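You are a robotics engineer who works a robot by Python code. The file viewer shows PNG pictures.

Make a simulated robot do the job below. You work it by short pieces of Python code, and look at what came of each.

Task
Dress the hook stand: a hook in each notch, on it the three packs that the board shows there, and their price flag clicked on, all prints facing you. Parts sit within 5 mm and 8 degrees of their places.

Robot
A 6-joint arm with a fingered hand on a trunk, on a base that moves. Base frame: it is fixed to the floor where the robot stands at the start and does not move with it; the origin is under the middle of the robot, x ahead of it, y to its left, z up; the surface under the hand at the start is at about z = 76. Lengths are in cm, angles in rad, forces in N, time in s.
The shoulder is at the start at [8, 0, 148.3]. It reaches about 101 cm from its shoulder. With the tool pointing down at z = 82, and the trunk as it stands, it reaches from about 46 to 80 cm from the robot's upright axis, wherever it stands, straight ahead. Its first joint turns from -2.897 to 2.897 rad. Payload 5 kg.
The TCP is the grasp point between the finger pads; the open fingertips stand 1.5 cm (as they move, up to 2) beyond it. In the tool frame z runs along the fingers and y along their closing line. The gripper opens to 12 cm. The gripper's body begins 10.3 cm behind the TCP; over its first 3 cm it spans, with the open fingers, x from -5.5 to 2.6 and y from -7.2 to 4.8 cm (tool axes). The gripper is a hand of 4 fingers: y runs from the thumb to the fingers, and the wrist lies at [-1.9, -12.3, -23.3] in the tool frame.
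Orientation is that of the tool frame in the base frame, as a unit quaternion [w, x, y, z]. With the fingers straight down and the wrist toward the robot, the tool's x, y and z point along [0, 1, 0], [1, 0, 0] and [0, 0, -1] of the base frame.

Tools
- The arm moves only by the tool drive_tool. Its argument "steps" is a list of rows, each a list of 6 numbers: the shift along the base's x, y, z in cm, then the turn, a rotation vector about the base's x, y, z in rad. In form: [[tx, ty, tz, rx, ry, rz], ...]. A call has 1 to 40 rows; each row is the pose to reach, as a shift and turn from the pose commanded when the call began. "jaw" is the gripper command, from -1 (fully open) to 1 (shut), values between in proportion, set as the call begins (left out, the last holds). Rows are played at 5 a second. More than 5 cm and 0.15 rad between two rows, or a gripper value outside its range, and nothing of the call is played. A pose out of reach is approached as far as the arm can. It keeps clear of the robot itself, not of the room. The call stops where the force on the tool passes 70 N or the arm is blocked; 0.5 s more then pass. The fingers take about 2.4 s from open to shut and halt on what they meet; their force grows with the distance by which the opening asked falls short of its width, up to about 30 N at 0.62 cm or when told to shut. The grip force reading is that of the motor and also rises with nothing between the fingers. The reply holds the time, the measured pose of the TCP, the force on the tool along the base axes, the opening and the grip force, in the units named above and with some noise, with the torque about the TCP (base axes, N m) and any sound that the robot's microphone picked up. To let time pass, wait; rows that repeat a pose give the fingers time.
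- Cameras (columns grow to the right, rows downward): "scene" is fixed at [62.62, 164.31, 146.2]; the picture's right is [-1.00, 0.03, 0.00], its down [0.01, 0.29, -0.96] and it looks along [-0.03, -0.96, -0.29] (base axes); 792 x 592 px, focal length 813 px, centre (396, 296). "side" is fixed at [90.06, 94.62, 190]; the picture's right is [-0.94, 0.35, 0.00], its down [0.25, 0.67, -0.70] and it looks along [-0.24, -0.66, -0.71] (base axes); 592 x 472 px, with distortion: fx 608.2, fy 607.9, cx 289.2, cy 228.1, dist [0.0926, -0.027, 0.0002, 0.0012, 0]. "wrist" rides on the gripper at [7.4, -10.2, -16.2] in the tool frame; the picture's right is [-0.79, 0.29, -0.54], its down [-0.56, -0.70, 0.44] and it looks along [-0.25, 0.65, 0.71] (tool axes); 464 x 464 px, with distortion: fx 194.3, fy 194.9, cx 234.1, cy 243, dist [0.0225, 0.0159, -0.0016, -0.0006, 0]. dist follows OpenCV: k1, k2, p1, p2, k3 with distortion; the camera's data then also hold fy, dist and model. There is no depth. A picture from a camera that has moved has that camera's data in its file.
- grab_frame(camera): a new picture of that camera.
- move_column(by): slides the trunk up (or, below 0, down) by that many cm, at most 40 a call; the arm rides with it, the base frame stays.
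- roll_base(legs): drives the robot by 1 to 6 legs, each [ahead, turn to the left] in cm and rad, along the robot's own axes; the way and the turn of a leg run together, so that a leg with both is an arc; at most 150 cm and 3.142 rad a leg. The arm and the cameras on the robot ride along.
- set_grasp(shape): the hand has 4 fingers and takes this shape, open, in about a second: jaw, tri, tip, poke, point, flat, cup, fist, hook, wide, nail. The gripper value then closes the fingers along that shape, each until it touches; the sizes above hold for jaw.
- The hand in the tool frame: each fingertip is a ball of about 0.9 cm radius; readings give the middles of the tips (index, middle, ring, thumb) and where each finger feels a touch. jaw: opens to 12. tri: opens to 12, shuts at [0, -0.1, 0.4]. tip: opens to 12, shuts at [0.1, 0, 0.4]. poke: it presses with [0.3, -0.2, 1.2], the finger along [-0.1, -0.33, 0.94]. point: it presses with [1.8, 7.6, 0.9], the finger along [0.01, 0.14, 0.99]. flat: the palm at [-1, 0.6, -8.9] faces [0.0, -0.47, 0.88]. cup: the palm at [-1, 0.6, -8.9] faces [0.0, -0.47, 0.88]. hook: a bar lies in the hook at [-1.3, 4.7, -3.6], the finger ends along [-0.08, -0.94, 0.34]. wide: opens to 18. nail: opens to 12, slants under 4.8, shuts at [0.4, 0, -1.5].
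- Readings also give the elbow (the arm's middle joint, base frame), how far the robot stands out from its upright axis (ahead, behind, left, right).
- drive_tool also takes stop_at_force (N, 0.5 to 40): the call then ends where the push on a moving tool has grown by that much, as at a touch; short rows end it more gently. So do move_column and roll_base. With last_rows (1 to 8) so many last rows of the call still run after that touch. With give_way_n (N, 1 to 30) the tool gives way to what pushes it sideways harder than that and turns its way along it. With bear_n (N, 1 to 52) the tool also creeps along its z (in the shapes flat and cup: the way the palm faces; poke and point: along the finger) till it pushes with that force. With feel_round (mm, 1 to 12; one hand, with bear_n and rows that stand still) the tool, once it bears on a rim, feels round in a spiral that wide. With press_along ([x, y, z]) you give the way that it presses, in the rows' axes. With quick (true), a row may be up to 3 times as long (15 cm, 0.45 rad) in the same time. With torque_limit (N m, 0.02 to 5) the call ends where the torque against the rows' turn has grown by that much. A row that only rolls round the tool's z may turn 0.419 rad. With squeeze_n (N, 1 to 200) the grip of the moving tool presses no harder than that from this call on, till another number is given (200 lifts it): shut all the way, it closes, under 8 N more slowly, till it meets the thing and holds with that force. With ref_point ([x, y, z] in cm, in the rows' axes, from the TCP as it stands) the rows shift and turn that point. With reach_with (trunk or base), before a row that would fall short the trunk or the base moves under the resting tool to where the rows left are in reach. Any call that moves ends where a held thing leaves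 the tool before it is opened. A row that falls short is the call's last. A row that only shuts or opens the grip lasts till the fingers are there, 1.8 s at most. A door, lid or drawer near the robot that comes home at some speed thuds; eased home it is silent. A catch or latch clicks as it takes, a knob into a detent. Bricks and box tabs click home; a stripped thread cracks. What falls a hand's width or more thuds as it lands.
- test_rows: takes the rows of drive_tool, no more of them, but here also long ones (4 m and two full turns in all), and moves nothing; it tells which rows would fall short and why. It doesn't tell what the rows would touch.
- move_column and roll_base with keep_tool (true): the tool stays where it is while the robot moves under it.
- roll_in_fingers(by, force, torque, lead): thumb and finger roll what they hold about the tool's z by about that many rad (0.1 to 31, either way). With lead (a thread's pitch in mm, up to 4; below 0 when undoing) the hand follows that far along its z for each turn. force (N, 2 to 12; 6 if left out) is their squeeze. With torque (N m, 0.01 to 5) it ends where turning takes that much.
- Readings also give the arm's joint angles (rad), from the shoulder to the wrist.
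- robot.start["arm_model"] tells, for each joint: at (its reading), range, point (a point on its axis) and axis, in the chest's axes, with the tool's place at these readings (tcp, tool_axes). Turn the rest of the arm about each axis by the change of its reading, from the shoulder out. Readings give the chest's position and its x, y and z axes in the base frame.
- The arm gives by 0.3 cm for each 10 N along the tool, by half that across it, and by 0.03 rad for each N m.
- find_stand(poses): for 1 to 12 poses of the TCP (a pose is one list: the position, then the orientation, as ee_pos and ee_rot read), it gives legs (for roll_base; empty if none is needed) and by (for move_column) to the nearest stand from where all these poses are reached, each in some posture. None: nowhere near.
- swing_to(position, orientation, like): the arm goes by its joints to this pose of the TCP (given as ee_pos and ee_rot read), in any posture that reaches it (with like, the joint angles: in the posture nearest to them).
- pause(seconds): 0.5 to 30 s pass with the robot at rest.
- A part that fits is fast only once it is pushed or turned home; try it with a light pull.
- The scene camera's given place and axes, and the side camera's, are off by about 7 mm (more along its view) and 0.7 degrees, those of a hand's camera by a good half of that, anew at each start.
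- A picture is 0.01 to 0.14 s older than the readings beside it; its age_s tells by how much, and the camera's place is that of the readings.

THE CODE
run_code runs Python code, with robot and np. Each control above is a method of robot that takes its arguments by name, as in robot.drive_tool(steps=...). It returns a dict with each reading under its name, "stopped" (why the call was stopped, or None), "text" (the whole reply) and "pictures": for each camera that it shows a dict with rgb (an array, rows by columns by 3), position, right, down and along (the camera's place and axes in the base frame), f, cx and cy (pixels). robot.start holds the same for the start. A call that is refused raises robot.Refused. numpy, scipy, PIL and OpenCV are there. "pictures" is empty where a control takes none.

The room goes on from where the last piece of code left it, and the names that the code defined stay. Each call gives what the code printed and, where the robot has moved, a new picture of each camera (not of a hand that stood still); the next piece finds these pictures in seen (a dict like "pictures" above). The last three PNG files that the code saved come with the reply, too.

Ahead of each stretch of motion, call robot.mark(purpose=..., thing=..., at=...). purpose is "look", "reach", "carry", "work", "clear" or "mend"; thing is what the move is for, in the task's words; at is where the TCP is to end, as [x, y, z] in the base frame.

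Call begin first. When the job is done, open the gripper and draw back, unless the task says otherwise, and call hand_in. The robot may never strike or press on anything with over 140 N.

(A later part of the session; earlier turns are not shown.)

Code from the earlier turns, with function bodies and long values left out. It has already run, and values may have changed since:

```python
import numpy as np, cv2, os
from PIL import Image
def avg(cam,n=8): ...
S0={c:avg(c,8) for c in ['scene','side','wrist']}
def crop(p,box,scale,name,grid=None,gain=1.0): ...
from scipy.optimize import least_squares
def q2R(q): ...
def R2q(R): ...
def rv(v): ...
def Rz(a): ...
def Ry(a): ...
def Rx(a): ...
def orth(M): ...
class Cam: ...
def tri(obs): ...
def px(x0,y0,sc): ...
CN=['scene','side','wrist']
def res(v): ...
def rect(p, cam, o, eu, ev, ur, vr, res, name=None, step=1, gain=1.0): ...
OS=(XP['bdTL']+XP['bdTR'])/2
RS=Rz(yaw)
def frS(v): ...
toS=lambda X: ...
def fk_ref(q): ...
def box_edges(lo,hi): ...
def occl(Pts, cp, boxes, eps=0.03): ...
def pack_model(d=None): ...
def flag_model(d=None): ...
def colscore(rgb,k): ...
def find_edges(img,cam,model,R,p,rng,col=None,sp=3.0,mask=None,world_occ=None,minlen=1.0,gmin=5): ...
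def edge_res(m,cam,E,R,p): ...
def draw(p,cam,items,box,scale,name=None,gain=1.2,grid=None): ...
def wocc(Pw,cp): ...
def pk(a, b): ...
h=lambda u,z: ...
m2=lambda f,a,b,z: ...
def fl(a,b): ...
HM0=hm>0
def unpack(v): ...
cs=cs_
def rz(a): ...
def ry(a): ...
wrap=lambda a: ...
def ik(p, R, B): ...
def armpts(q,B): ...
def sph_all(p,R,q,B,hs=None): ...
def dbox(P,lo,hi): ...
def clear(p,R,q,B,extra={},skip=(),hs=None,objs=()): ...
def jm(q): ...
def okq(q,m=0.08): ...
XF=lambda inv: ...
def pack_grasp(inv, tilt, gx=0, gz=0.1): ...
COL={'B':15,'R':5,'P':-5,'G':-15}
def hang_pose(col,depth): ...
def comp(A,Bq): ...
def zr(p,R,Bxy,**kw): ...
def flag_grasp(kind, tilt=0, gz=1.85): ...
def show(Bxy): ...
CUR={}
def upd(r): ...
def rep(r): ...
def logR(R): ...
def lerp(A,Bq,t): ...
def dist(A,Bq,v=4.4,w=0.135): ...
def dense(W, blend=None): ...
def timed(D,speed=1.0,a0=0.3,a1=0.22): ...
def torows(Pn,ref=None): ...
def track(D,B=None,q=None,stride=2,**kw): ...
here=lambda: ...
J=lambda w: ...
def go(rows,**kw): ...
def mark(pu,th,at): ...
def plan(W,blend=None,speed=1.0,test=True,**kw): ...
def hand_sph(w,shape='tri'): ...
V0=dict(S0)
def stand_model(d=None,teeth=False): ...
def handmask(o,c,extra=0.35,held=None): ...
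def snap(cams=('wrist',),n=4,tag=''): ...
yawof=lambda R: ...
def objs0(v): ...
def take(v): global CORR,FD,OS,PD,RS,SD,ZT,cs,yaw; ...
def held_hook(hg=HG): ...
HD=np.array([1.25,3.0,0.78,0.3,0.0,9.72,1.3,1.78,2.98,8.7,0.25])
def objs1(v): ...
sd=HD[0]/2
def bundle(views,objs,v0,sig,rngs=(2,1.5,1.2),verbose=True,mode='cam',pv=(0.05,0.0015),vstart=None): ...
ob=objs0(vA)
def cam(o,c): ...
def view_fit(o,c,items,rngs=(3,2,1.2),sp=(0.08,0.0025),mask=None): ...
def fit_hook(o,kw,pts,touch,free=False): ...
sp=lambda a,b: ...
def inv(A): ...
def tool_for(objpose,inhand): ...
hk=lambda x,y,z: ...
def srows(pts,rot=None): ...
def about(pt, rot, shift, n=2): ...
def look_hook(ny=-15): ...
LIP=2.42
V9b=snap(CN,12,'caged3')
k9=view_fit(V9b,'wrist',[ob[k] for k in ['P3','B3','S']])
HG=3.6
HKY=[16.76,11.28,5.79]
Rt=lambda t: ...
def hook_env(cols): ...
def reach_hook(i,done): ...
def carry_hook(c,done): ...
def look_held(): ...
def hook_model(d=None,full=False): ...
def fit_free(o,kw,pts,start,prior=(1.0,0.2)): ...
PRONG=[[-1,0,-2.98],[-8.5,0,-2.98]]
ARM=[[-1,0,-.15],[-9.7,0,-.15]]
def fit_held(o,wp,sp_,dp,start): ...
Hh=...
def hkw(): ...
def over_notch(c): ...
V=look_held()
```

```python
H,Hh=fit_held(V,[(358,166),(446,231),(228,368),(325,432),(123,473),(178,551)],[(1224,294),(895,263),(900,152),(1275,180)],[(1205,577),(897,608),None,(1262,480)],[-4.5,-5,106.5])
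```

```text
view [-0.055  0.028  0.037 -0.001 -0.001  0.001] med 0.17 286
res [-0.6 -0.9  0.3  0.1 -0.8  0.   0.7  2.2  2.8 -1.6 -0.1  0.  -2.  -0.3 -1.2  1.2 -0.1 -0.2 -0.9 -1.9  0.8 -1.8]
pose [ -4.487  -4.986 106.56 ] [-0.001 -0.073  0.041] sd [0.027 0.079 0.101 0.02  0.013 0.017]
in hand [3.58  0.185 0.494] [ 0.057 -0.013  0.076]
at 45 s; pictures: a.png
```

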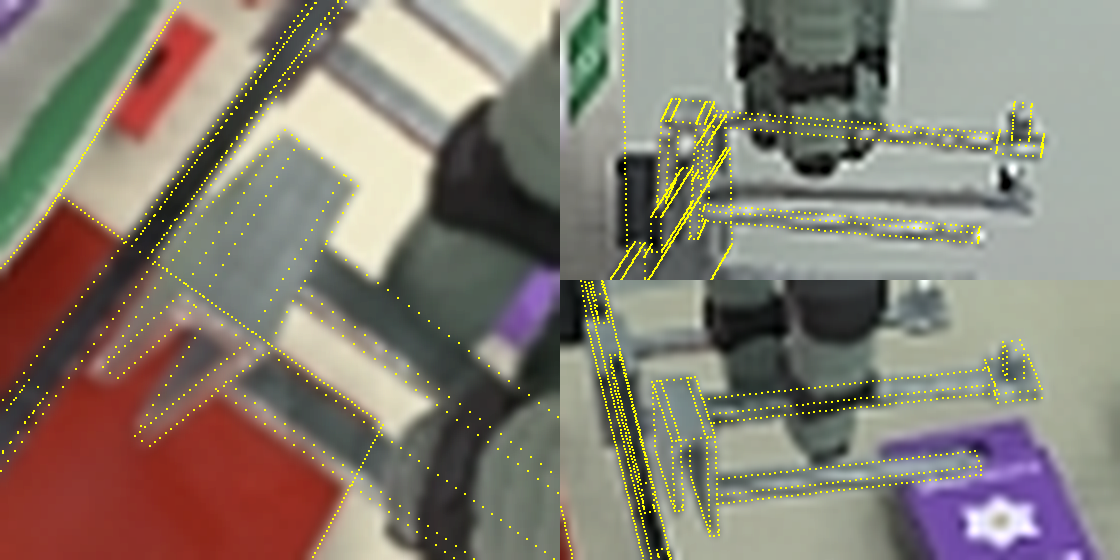

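```python
k0=view_fit(V0,'wrist',[ob[k] for k in ['P1','B1','G1','B3','P2','S']],mask=HM0)
a=rect(V0['wrist'],k0,frS([-3.0,0,0]),-RS[:,1],[0,0,1],(-20,10),(104.5,100.5),48,None,1,2.0)
b=rect(V9b['wrist'],k9,[*OS[:2],101.95],-RS[:,1],RS[:,0],(-20,10),(-2,-4.5),48,None,1,2.2)
c=rect(V9b['wrist'],k9,[*OS[:2],103.1],-RS[:,1],RS[:,0],(-20,10),(-2,-4.5),48,None,1,2.2)
kV=view_fit(V,'wrist',[ob[k] for k in ['P3','B3','S']])
d=rect(V['wrist'],kV,[*OS[:2],101.95],-RS[:,1],RS[:,0],(-20,10),(-2,-4.5),48,None,1,2.2)
e=rect(V['wrist'],kV,[*OS[:2],103.1],-RS[:,1],RS[:,0],(-20,10),(-2,-4.5),48,None,1,2.2)
Image.fromarray(np.vstack([a,b,c,d,e])).save('a.png'); print(toS(k9.p),toS(kV.p))
rect(S0['scene'],cs['scene'],frS([-3.22,0,0]),-RS[:,1],[0,0,1],(-22,22),(106,98),30,'b.png',1,1.5)
draw(S0['scene'],cs['scene'],[(stand_model(None,True),RS,OS)],(300,225,345,300),12,'b.png',1.5);
```

```text
view [-0.016 -0.007  0.036 -0.002  0.001  0.   ] med 0.09 627
view [-0.055  0.028  0.037 -0.001 -0.001  0.001] med 0.17 286
[ -2.131  -2.348 117.674] [ -3.257   6.886 122.76 ]
at 45 s; pictures: a.png, b.png
```

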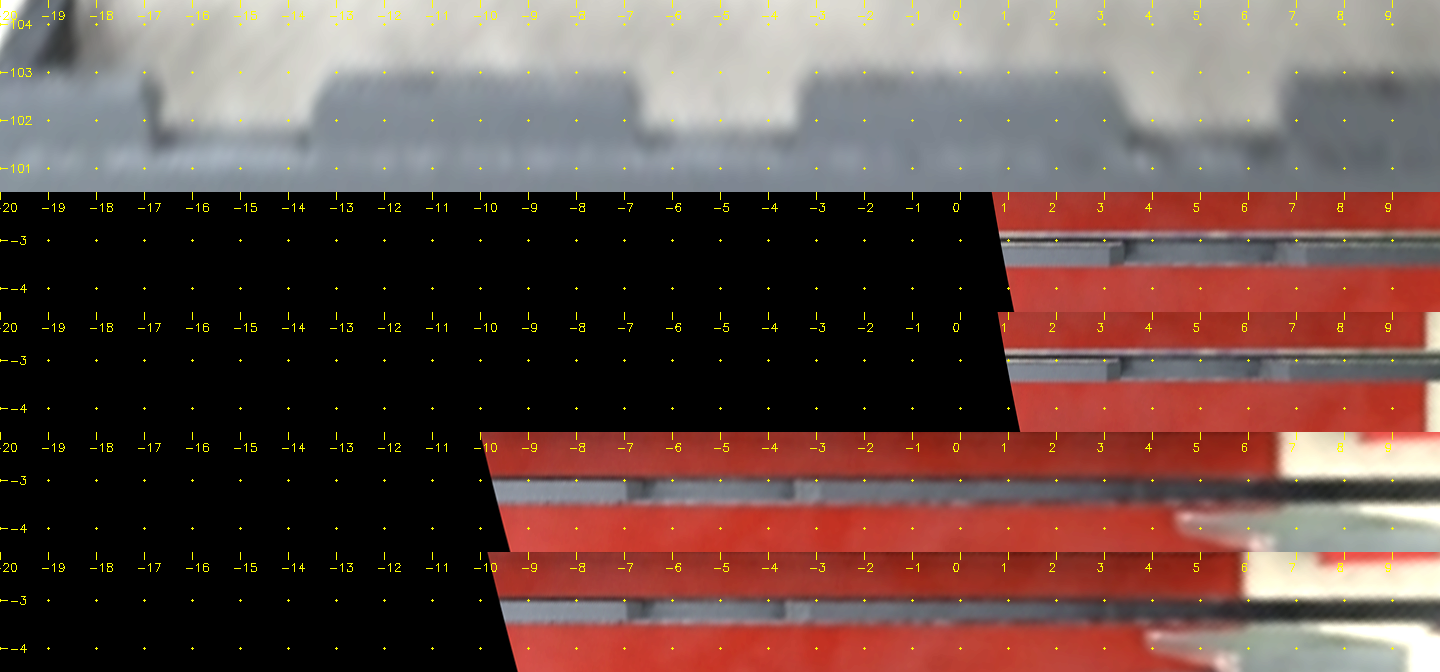

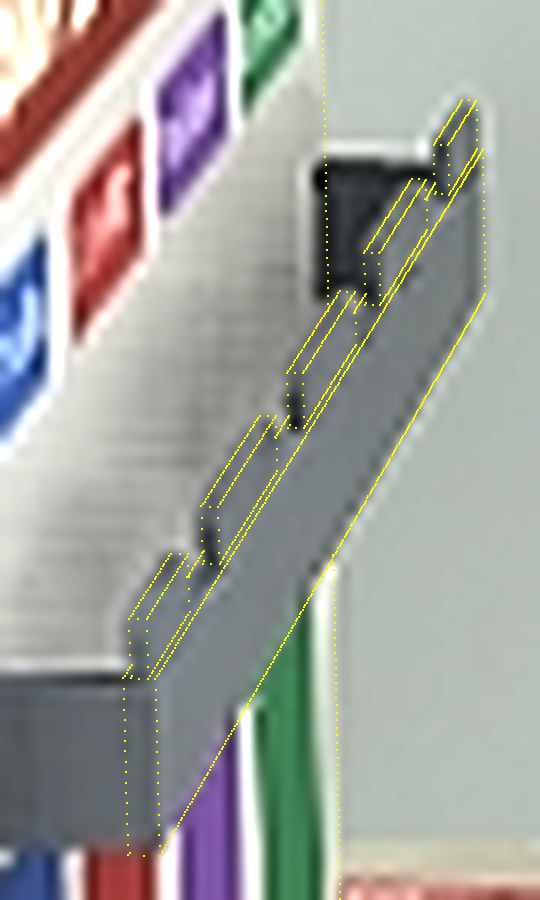

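```python
COL={'B':15.05,'R':5.02,'P':-5.03,'G':-15.0}
mark('carry','hook',frS([-6.8,-5.1,102.5]))
def over_notch(c,z0=106.3,z1=105.6):
    ny=COL[c]; hk=lambda x,z:tool_for((RS,frS([x,ny,z])),Hh)
    rows=plan([hk(-3.26,z0),hk(-3.26,z1)],blend=[0.3],speed=0.15,hs=hand_sph(1))
    assert not CUR['short']
    r=go(rows+[rows[-1]]); hkw(); return r
r=over_notch('P')
V=look_held()
```

```text
6 rows {'ok': True, 'joint': (0.288, 4, 0.55), 'clear': (2.34, 'bar', 0.91), 'sing': 1.68, 'jump': 0.1, 'q': array([ 0.14,  0.54,  1.31, -0.7 , -1.71,  1.31]), 'score': 1.92}
stopped: None | time 46.6 | ee_pos [67.31, -21.6, 106.02] | force [1.2, 0.2, -1.2] | torque [0.01, 0.0, -0.03] | grip_width 0.3 | gripper_force 9.7 | fingertips [[1.19, 1.05, 0.43], [-1.2, 0.93, 0.57], [-3.26, -0.43, -7.81], [0.01, -1.3, 0.35]] | joint angles [0.134, 0.543, 0.0, 1.306, -0.712, -1.709, 1.316] | chest position [-0.01, 0.09, 155.64]
  >> touch [[1.15, 0.28, 0.52], [-1.12, 0.25, 0.35], None, [-0.01, -0.52, 0.35]]
  >> joints allow a turn about the tool's z of [1.047, -3.316]
hook [ -3.287  -5.052 105.571] [-0.005  0.002 -0.001]
at 47 s; pictures: scene, wrist, side, a.png
```

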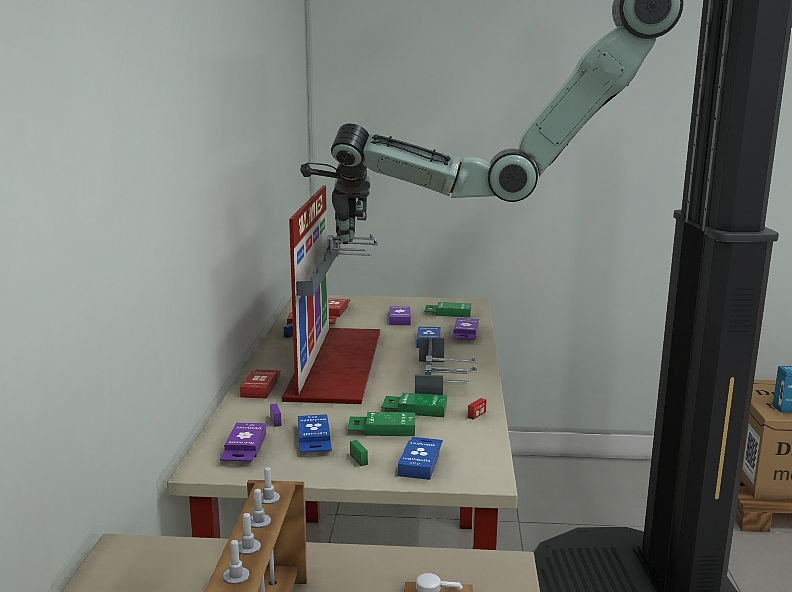

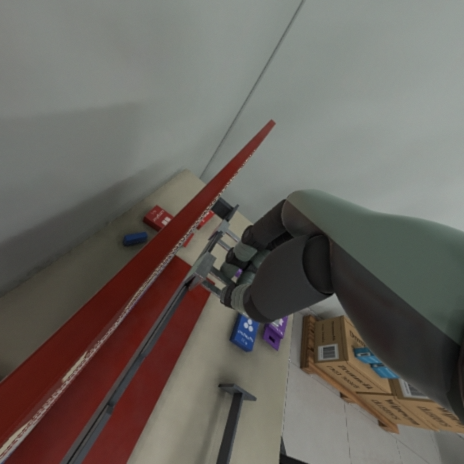

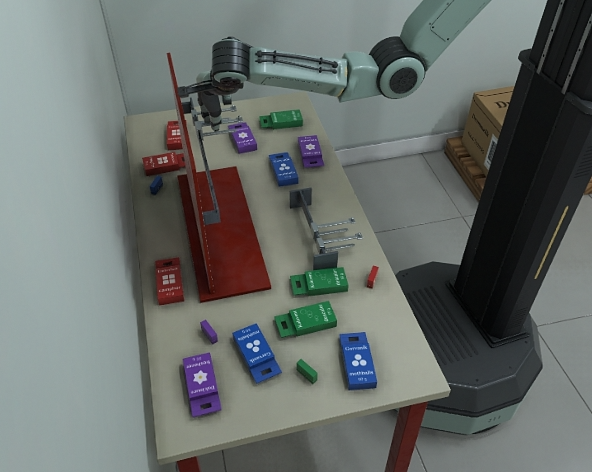

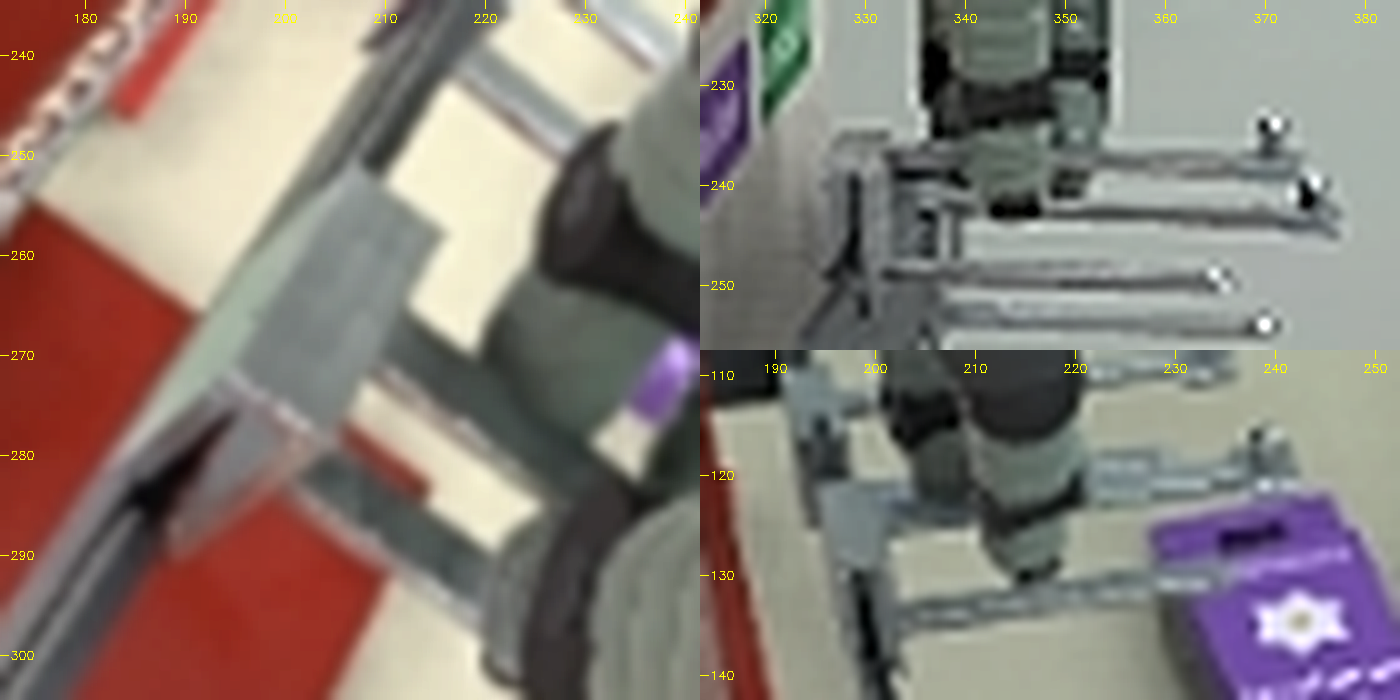

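```python
Hc=comp(inv((kV.R,kV.p)),H)
def hook_now(o,show=True):
    k=view_fit(o,'wrist',[ob[k] for k in ['P3','B3','S']]); Hn=comp((k.R,k.p),Hc); print('hook by camera',toS(Hn[1]),logR(RS.T@Hn[0]))
    if show:
        it=[(hook_model(None,True),*Hn),(stand_model(None,True),RS,OS)]
        a=crop(o['wrist'],(160,240,225,320),9,None,10,2.0); b=draw(o['wrist'],k,it,(160,240,225,320),9,None,2.0); Image.fromarray(np.hstack([a,b])).save('a.png')
    return Hn
Vtop=V; Hn=hook_now(V)
```

```text
view [-0.032  0.007 -0.022  0.001 -0.001  0.001] med 0.17 261
hook by camera [ -3.22   -5.056 105.588] [-0.003  0.002 -0.002]
at 47 s; pictures: a.png
```

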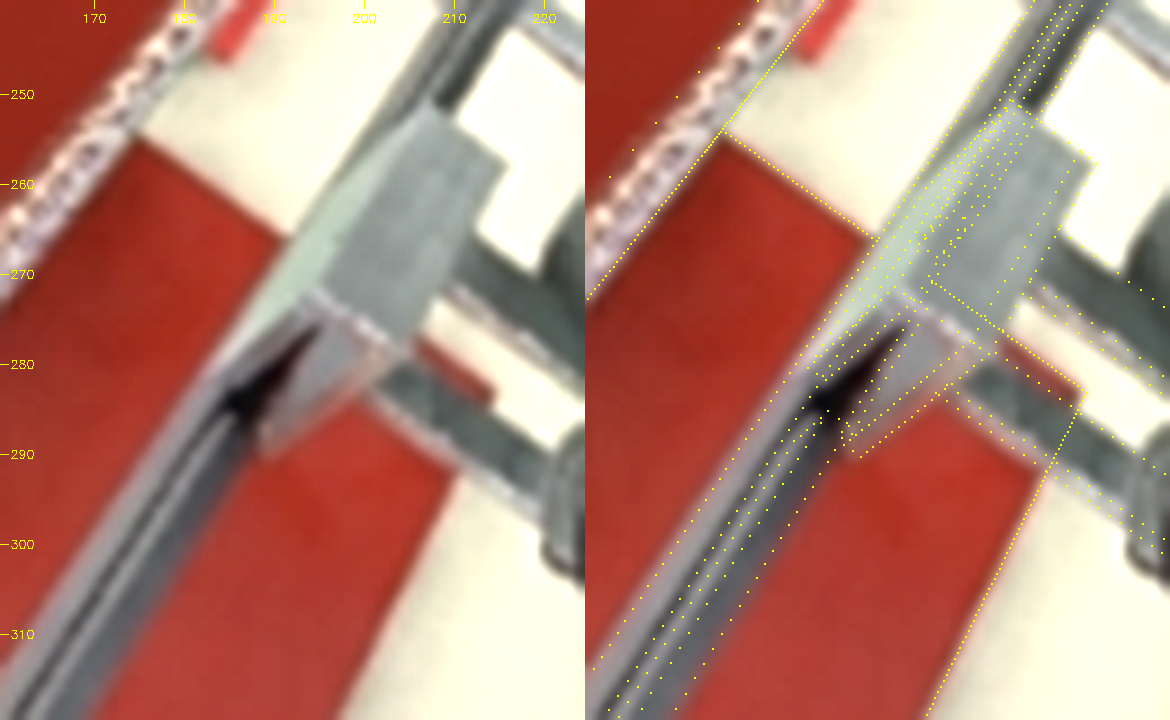

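```python
def shift_px(o1,o2,box=(192,250,216,280)):
    g=lambda o:cv2.cvtColor(o['wrist']['rgb'],cv2.COLOR_RGB2GRAY).astype(np.float32)
    return None
r=go(srows([[0,0.02,-z] for z in (0.2,0.5,0.8,1.1,1.4,1.65,1.8,1.8,1.8)]),stop_at_force=1.8); hkw()
V=look_held(); Hn=hook_now(V)
```

```text
stopped: stopped in row 4: the force on the tool changed by as much as was asked; the commanded pose now lies on the row's line, as far along as the tool got | time 47.9 | ee_pos [67.39, -21.66, 105.33] | force [0.4, -0.4, 0.3] | torque [-0.01, 0.0, 0.01] | grip_width 0.32 | gripper_force 9.8 | fingertips [[1.19, 1.05, 0.43], [-1.12, 0.85, 0.42], [-3.26, -0.43, -7.81], [0.11, -1.32, 0.28]] | joint angles [0.134, 0.541, 0.0, 1.295, -0.71, -1.696, 1.325] | chest position [-0.0, 0.08, 155.64]
  >> touch [[1.15, 0.29, 0.41], [-1.15, 0.21, 0.44], None, [0.04, -0.58, 0.48]]
  >> joints allow a turn about the tool's z of [0.873, -3.142]
  >> stopped in row 4 the force on the tool changed by as much as was asked; the commanded pose now lies on the row's line, as far along as the tool got
hook [ -3.2    -5.096 104.888] [-0.005 -0.     0.001]
view [0.026 0.014 0.022 0.001 0.001 0.001] med 0.19 270
hook by camera [ -3.176  -5.071 104.955] [-0.004  0.002 -0.002]
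at 48 s; pictures: scene, wrist, side, a.png
```

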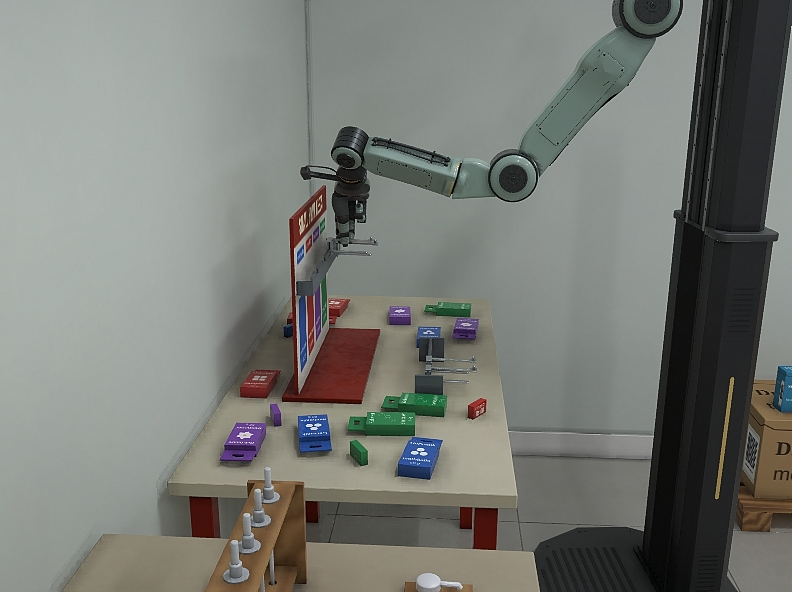

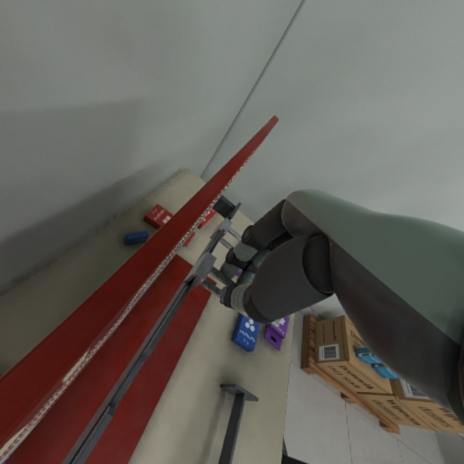

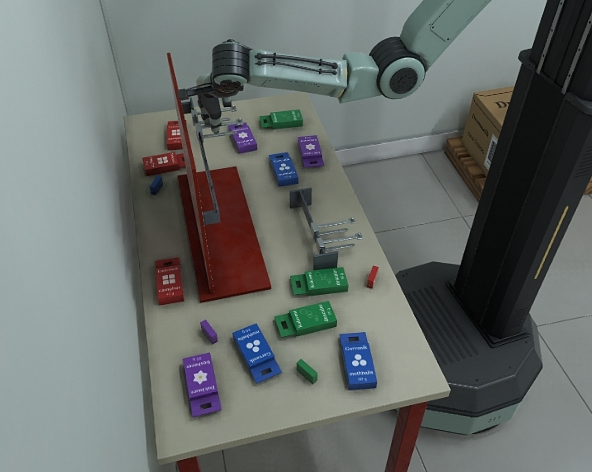

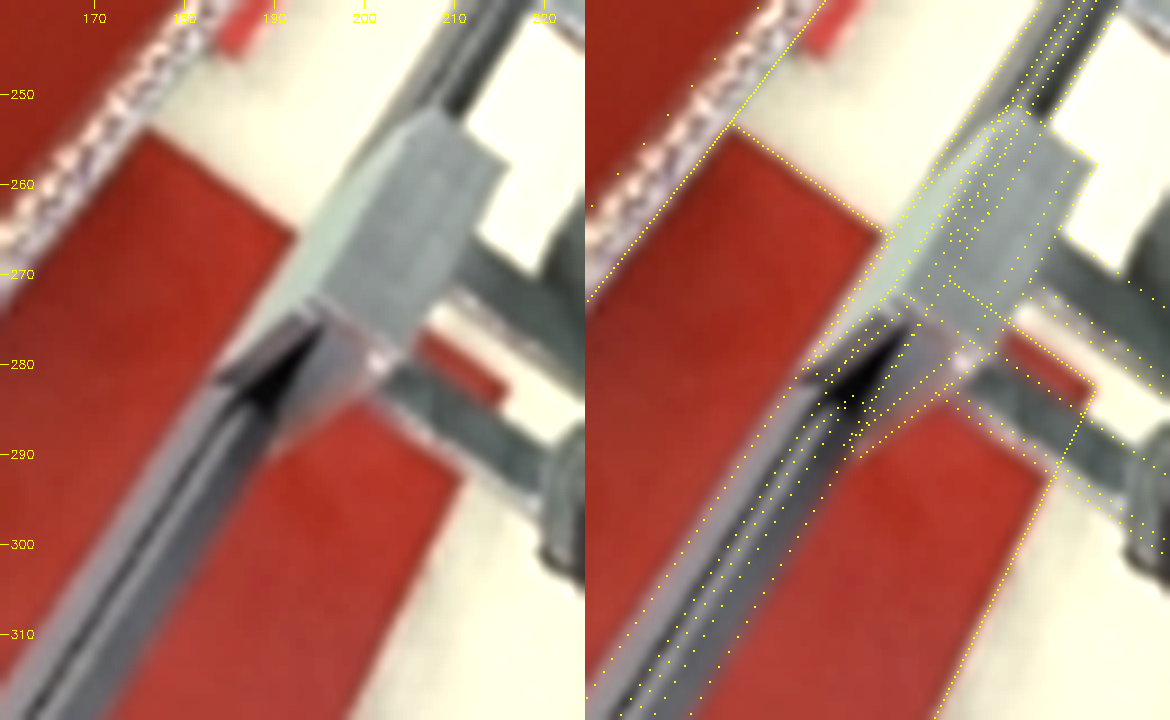

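```python
r=go(srows([[-0.03,0.04,-z] for z in (0.2,0.5,0.8,1.0,1.15,1.15,1.15)]),stop_at_force=2.5); hkw()
V=look_held(); Hn=hook_now(V)
```

```text
stopped: stopped in row 3: the force on the tool changed by as much as was asked; the commanded pose now lies on the row's line, as far along as the tool got | time 49.0 | ee_pos [67.37, -21.62, 105.15] | force [-0.3, -0.7, -0.5] | torque [-0.01, 0.0, -0.01] | grip_width 0.26 | gripper_force 10.0 | fingertips [[1.19, 1.05, 0.43], [-1.09, 0.97, 0.53], [-3.26, -0.43, -7.81], [0.11, -1.32, 0.28]] | joint angles [0.134, 0.539, 0.0, 1.292, -0.71, -1.693, 1.33] | chest position [-0.01, 0.08, 155.63]
  >> touch [[1.22, 0.31, 0.52], [-1.17, 0.25, 0.48], None, [0.12, -0.59, 0.44]]
  >> joints allow a turn about the tool's z of [0.873, -3.142]
  >> stopped in row 3 the force on the tool changed by as much as was asked; the commanded pose now lies on the row's line, as far along as the tool got
hook [ -3.225  -5.058 104.708] [-0.005 -0.     0.001]
view [-0.014  0.016  0.021  0.001  0.001  0.   ] med 0.18 262
hook by camera [ -3.205  -4.991 104.764] [-0.004  0.002 -0.002]
at 49 s; pictures: scene, wrist, side, a.png
```

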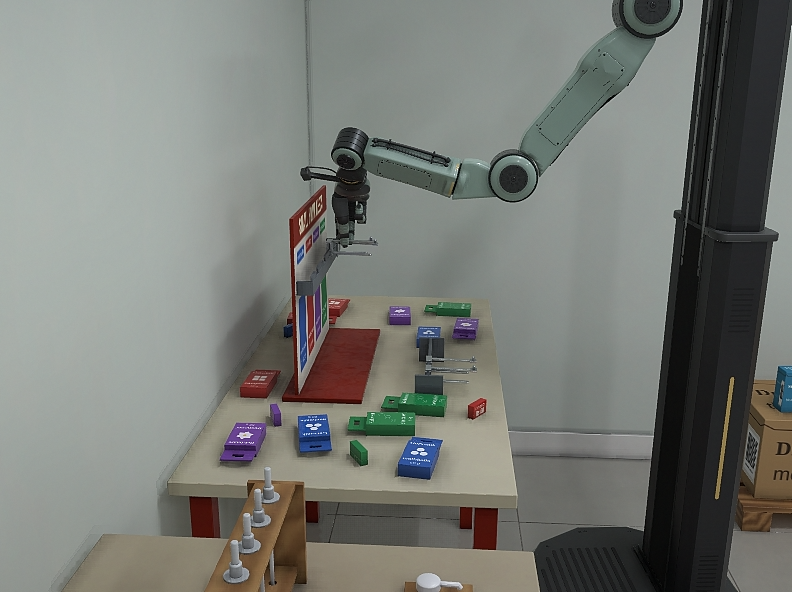

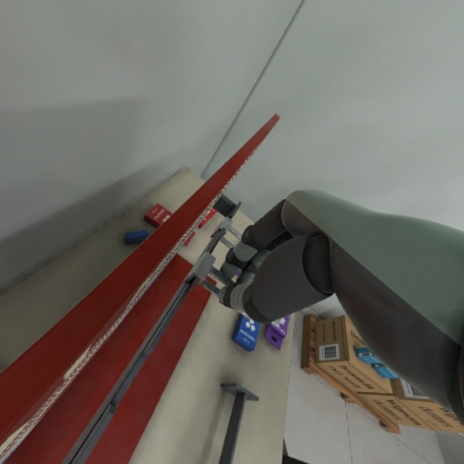

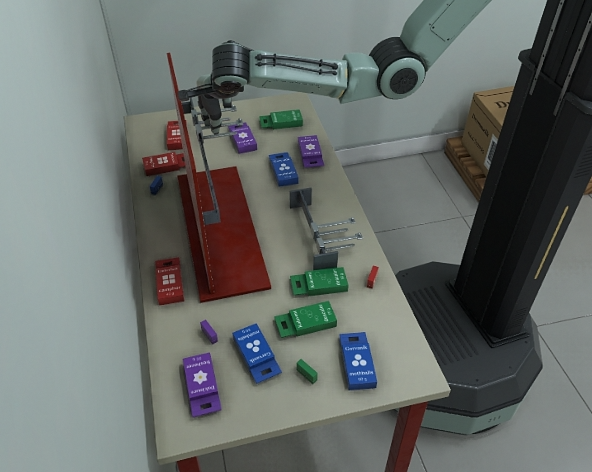

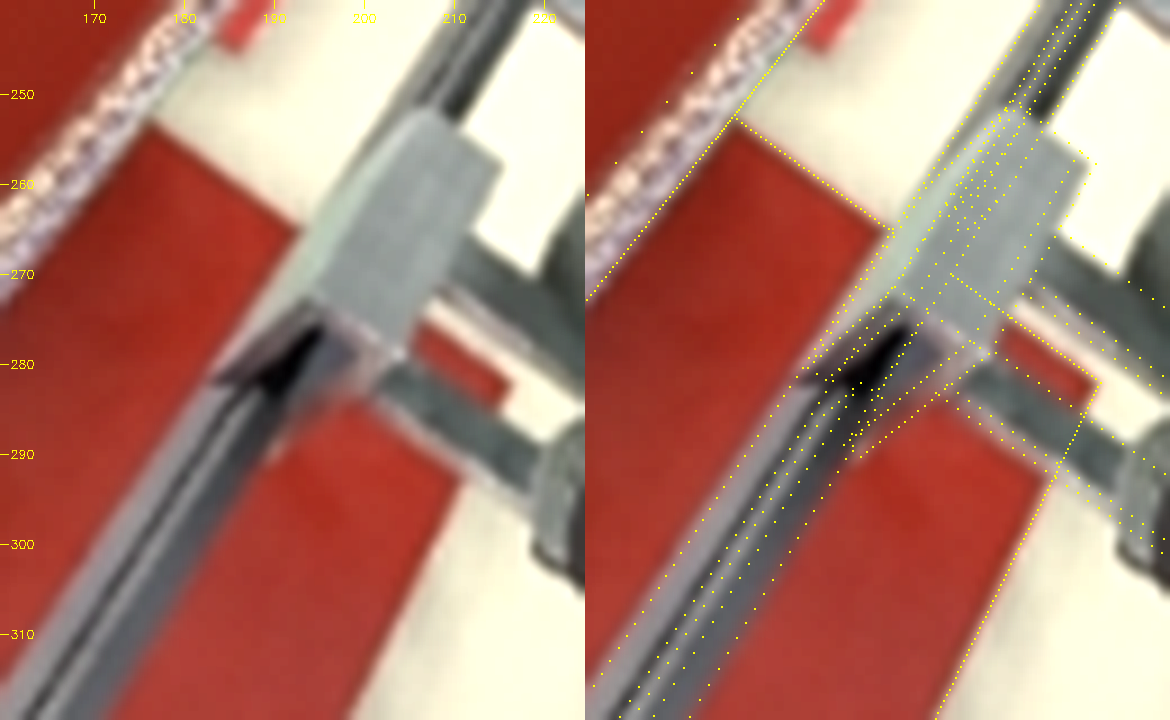

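```python
r=go(srows([[-0.05,0,-z] for z in (0.15,0.4,0.65,0.85,0.95,0.95,0.95)]),stop_at_force=6); hkw()
V=look_held(); Hn=hook_now(V)
```

```text
stopped: None | time 50.5 | ee_pos [67.35, -21.45, 104.34] | force [0.8, 0.7, -0.7] | torque [0.01, -0.01, -0.04] | grip_width 0.26 | gripper_force 10.1 | fingertips [[1.19, 1.05, 0.43], [-1.09, 0.97, 0.53], [-3.26, -0.43, -7.81], [0.05, -1.21, 0.35]] | joint angles [0.134, 0.538, 0.0, 1.271, -0.709, -1.676, 1.346] | chest position [-0.02, 0.08, 155.64]
  >> mean force [-0.73, -0.22, -0.34]
  >> touch [[1.27, 0.32, 0.48], [-1.12, 0.19, 0.41], None, [0.16, -0.57, 0.43]]
  >> joints allow a turn about the tool's z of [0.873, -3.142]
hook [ -3.262  -4.891 103.898] [-0.005 -0.     0.001]
view [-0.018  0.002  0.062 -0.001  0.001 -0.   ] med 0.21 271
hook by camera [ -3.205  -5.005 103.896] [-0.005  0.001 -0.002]
at 51 s; pictures: scene, wrist, side, a.png
```

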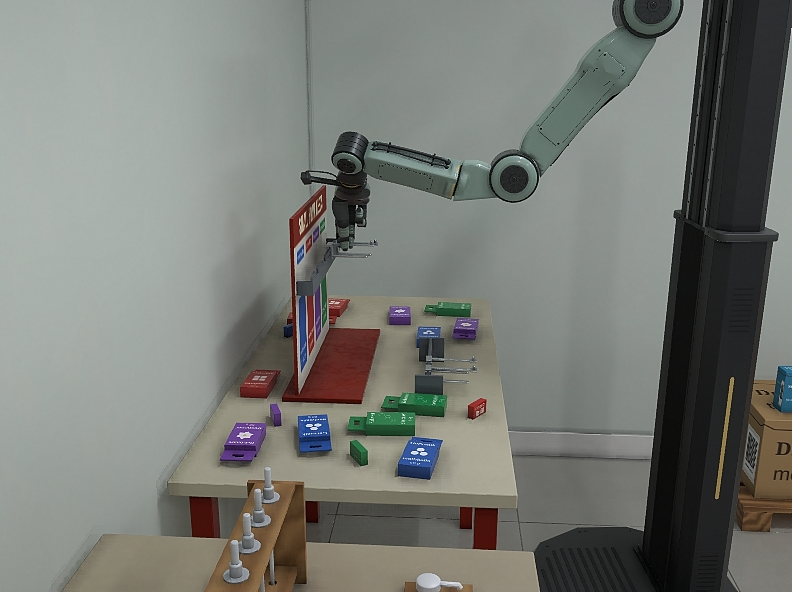

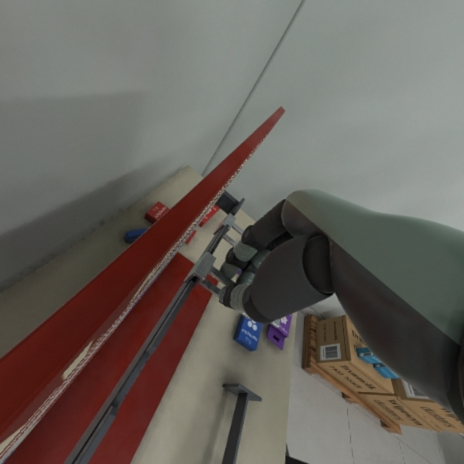

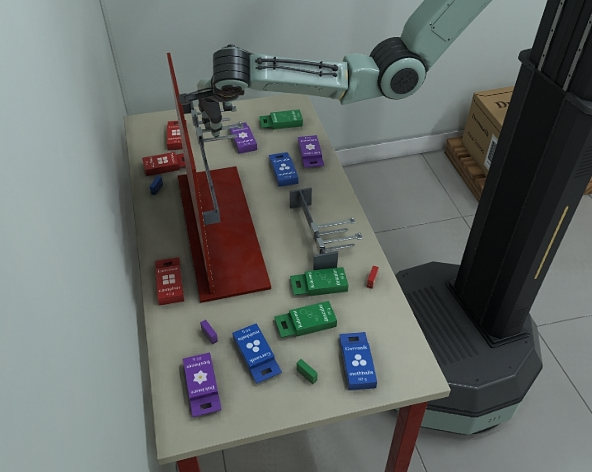

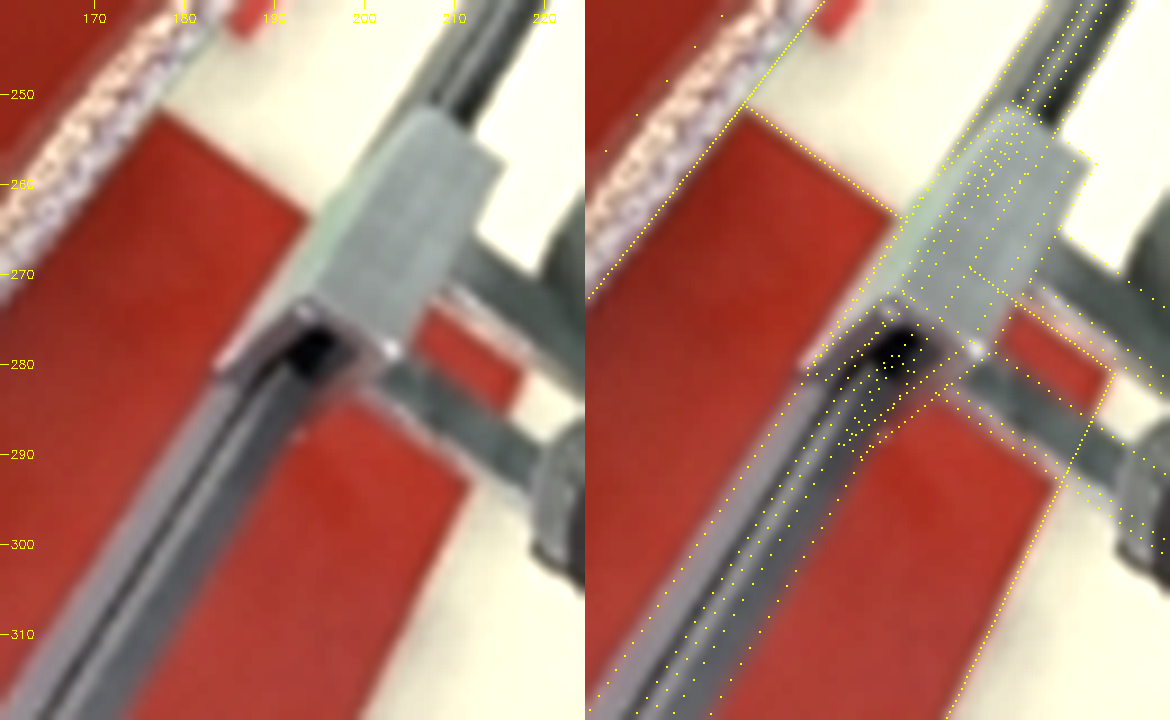

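```python
r=go(srows([[-0.02,0,-z] for z in (0.2,0.5,0.85,1.2,1.5,1.7,1.85,1.85,1.85)]),stop_at_force=5); hkw()
V=look_held(); Hn=hook_now(V)
crop(V['scene'],(315,228,385,272),12,'b.png',10,1.3);
```

```text
stopped: None | time 52.5 | ee_pos [67.32, -21.57, 102.63] | force [0.3, 0.5, -0.2] | torque [0.01, -0.02, -0.04] | grip_width 0.26 | gripper_force 10.2 | fingertips [[1.19, 1.05, 0.43], [-1.09, 0.97, 0.53], [-3.26, -0.43, -7.81], [0.09, -1.31, 0.33]] | joint angles [0.133, 0.531, 0.0, 1.229, -0.705, -1.639, 1.377] | chest position [-0.02, 0.09, 155.64]
  >> mean force [-0.66, -0.18, -0.39]
  >> touch [[1.18, 0.34, 0.39], [-1.13, 0.13, 0.4], None, [0.11, -0.56, 0.39]]
  >> joints allow a turn about the tool's z of [0.873, -3.142]
hook [ -3.279  -5.021 102.188] [-0.005 -0.    -0.001]
view [-0.041  0.054  0.067  0.    -0.002  0.002] med 0.21 271
hook by camera [ -3.283  -4.971 102.19 ] [-0.003 -0.001 -0.002]
at 53 s; pictures: scene, wrist, side, a.png, b.png
```

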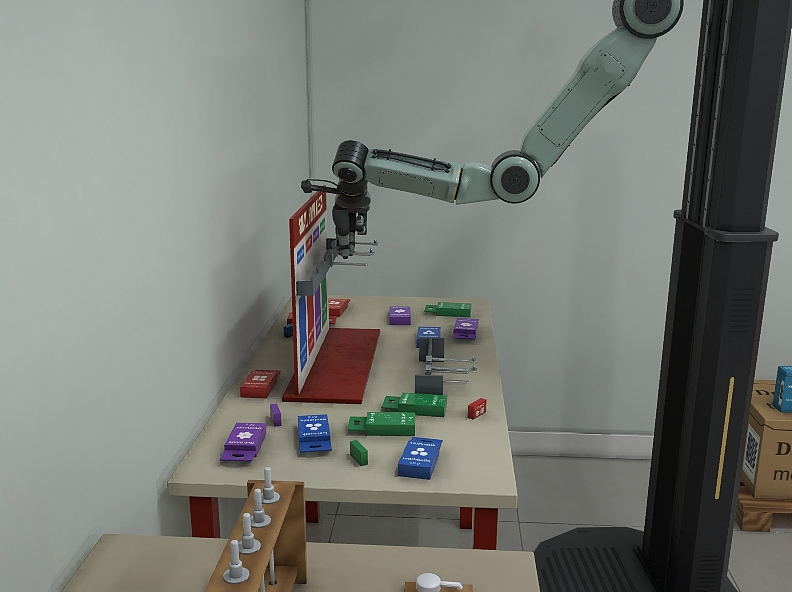

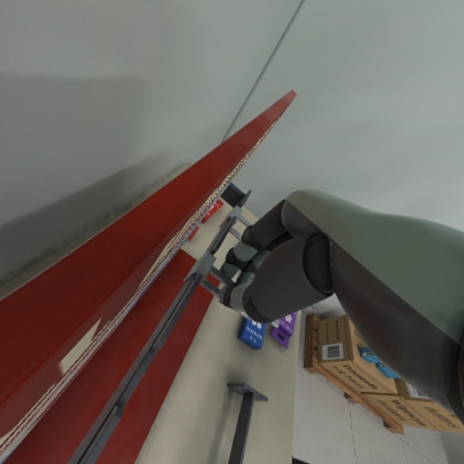

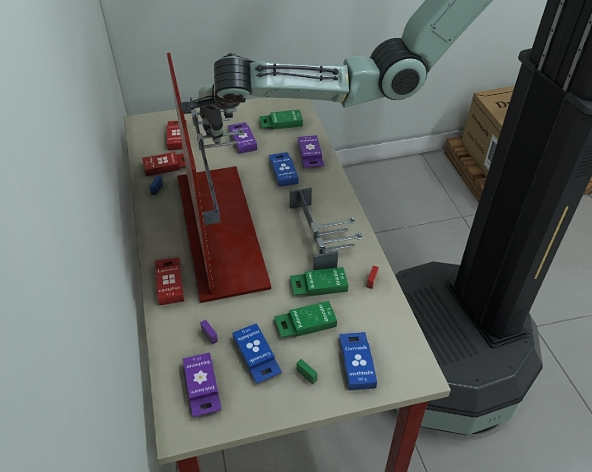

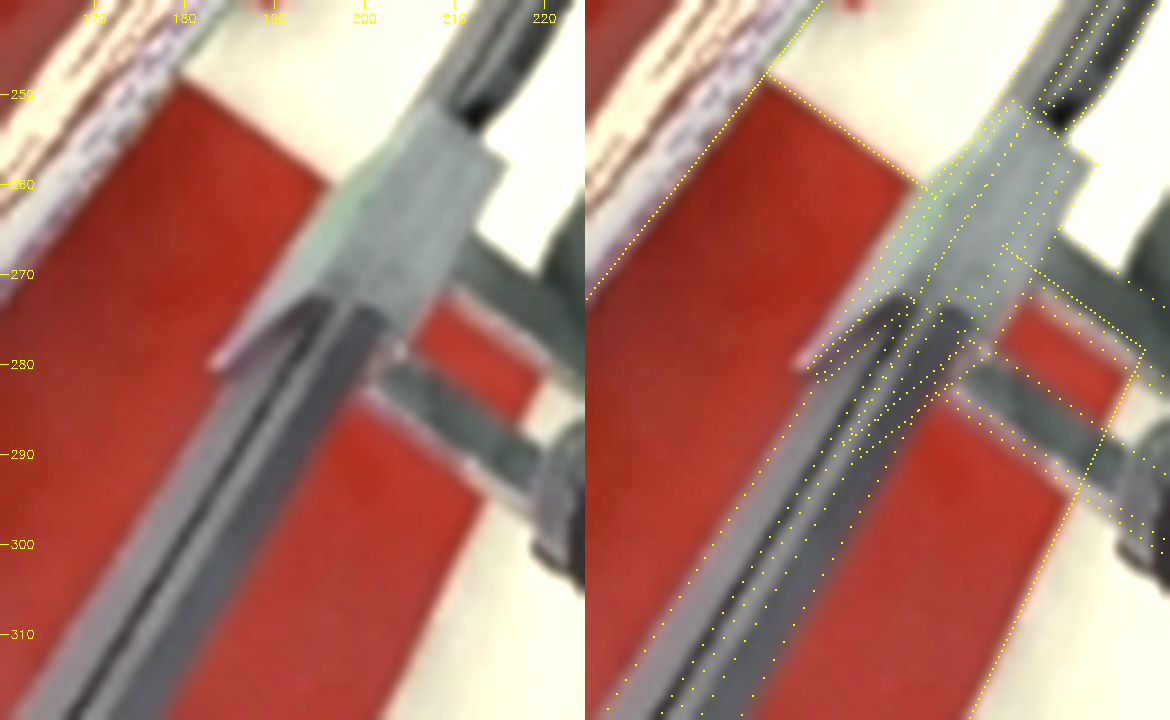

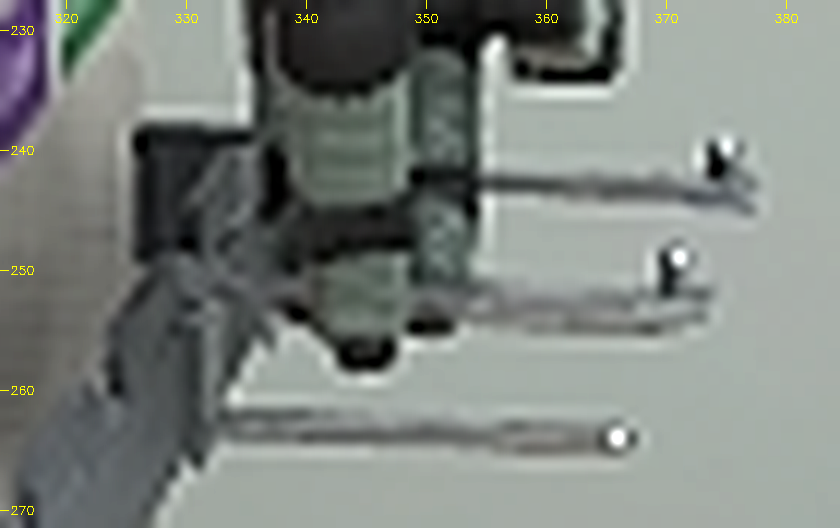

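```python
def release_hook():
    mark('clear','hook',CUR['p']+[0,0,4])
    r=go(srows([[0,0,-0.1]]*3),jaw=J(3.2))
def reach_hook(i,done):
    g=frS([-27.29-HG,HKY[i]-0.11,82.42]); p=toS(CUR['p'])
    W=[(lerp(here(),(Rt(0.2),g),0.4)[0],frS(p+[-0.3,0,4.6])),(Rt(0.25),frS([-20,(p[1]*2+HKY[i])/3,106.5])),(Rt(0.2),frS([-31,HKY[i]-0.11,95])),(Rt(0.05),g+[0,0,5]),(Rt(0.05),g)]
    rows=plan(W,blend=[0.45,0.5,0.5,0.4],hs=hand_sph(3.2),extra=hook_env(done)); return rows,g
def grab_hook(i,done):
    rows,g=reach_hook(i,done)
    assert not CUR['short'] and CUR['plan']['clear'][0]>0.2
    mark('reach','hook',g)
    r=go(rows); e=g-CUR['p']; print('err',e)
    e=e*0.6 if np.linalg.norm(e)>0.12 else e*0
    r=go([[*map(float,e),0,0,0]]*(6 if e.any() else 1),jaw=1,squeeze_n=10)
    assert r.get('touch') and sum(t is not None for t in r['touch'])==3
    return r
release_hook()
r=grab_hook(1,'GP')
Hg=(rv([0.055,-0.02,0.07])@np.diag([1.,-1,-1]),np.array([HG,0.15,0.45]))
def carry_hook(c,done):
    pre=tool_for((RS,frS([-4.9,COL[c],106.3])),Hg); p=toS(CUR['p'])
    W=[(CUR['R'],frS(p+[0,0,8])),(Rt(0.3),frS([p[0]+5,(p[1]*2+COL[c])/3,p[2]+15])),(lerp((Rt(0.3),p),pre,0.3)[0],frS([-17,COL[c]-0.3,106])),pre]
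    return plan(W,blend=[4,0.5,0.5],speed=0.85,hs=held_hook(HG),extra=hook_env(done),skip=['rack','rackL'])
rows=carry_hook('R','GP')
assert not CUR['short'] and CUR['plan']['clear'][0]>0.3
mark('carry','hook',frS([-6.8,COL['R']-0.1,102.6]))
r=go(rows); V=look_held()
```

```text
stopped: None | time 54.5 | ee_pos [67.26, -21.57, 102.39] | force [0.6, -0.8, 0.5] | torque [-0.02, 0.0, 0.0] | grip_width 2.97 | gripper_force 0.1 | fingertips [[1.21, 2.35, 0.48], [-1.12, 2.52, 0.52], [-3.3, -0.77, -6.45], [-0.03, -2.58, 0.35]] | joint angles [0.134, 0.529, 0.0, 1.225, -0.705, -1.635, 1.379] | chest position [-0.01, 0.08, 155.64]
  >> mean force [-0.08, 0.03, 0.36]
  >> joints allow a turn about the tool's z of [0.873, -3.142]
15 rows {'ok': True, 'joint': (0.204, 4, 0.65), 'clear': (0.62, 'hookP', 0.0), 'sing': 1.62, 'jump': 0.09, 'q': array([-0.26, -0.  ,  1.41, -0.61, -1.62,  1.99]), 'score': 0.62}
stopped: None | time 58.0 | ee_pos [45.15, -2.84, 82.34] | force [0.5, -0.3, 0.1] | torque [0.02, -0.02, -0.03] | grip_width 2.97 | gripper_force 0.1 | fingertips [[1.21, 2.35, 0.48], [-1.12, 2.52, 0.52], [-3.3, -0.77, -6.45], [-0.03, -2.58, 0.35]] | joint angles [-0.269, -0.003, 0.0, 1.412, -0.616, -1.623, 1.997] | chest position [-0.03, 0.1, 155.64]
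  >> joints allow a turn about the tool's z of [1.222, -1.222]
err [-0.023 -0.067  0.08 ]
stopped: None | time 59.5 | ee_pos [45.12, -2.89, 82.38] | force [-0.3, -2.0, 1.4] | torque [-0.01, -0.07, -0.05] | grip_width 0.0 | gripper_force 10.2 | fingertips [[1.21, 0.87, 0.62], [-1.1, 0.85, 0.48], [-3.31, -0.79, -6.72], [-0.06, -1.44, 0.39]] | joint angles [-0.269, -0.003, 0.0, 1.414, -0.616, -1.623, 1.995] | chest position [-0.03, 0.08, 155.64]
  >> mean force [-0.19, -0.64, 0.31]
  >> touch [[1.19, 0.2, 0.58], [-1.08, 0.22, 0.54], None, [0.04, -0.57, 0.43]]
  >> joints allow a turn about the tool's z of [1.222, -1.222]
14 rows {'ok': True, 'joint': (0.153, 4, 0.91), 'clear': (0.62, 'bar', 0.98), 'sing': 1.62, 'jump': 0.1, 'q': array([-0.04,  0.52,  1.38, -0.73, -1.85,  1.42]), 'score': 0.62}
stopped: None | time 62.6 | ee_pos [66.7, -11.3, 106.66] | force [0.8, 0.1, -0.1] | torque [-0.03, -0.02, -0.01] | grip_width 0.0 | gripper_force 10.0 | fingertips [[1.19, 0.75, 0.58], [-1.08, 0.98, 0.54], [-3.3, -0.46, -7.85], [0.05, -1.34, 0.43]] | joint angles [-0.038, 0.52, 0.0, 1.374, -0.731, -1.855, 1.419] | chest position [0.02, 0.1, 155.64]
  >> touch [[1.1, 0.13, 0.63], [-1.21, 0.32, 0.44], None, [-0.01, -0.54, 0.43]]
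  >> joints allow a turn about the tool's z of [0.349, -3.84]
at 63 s; pictures: scene, wrist, side, a.png
```

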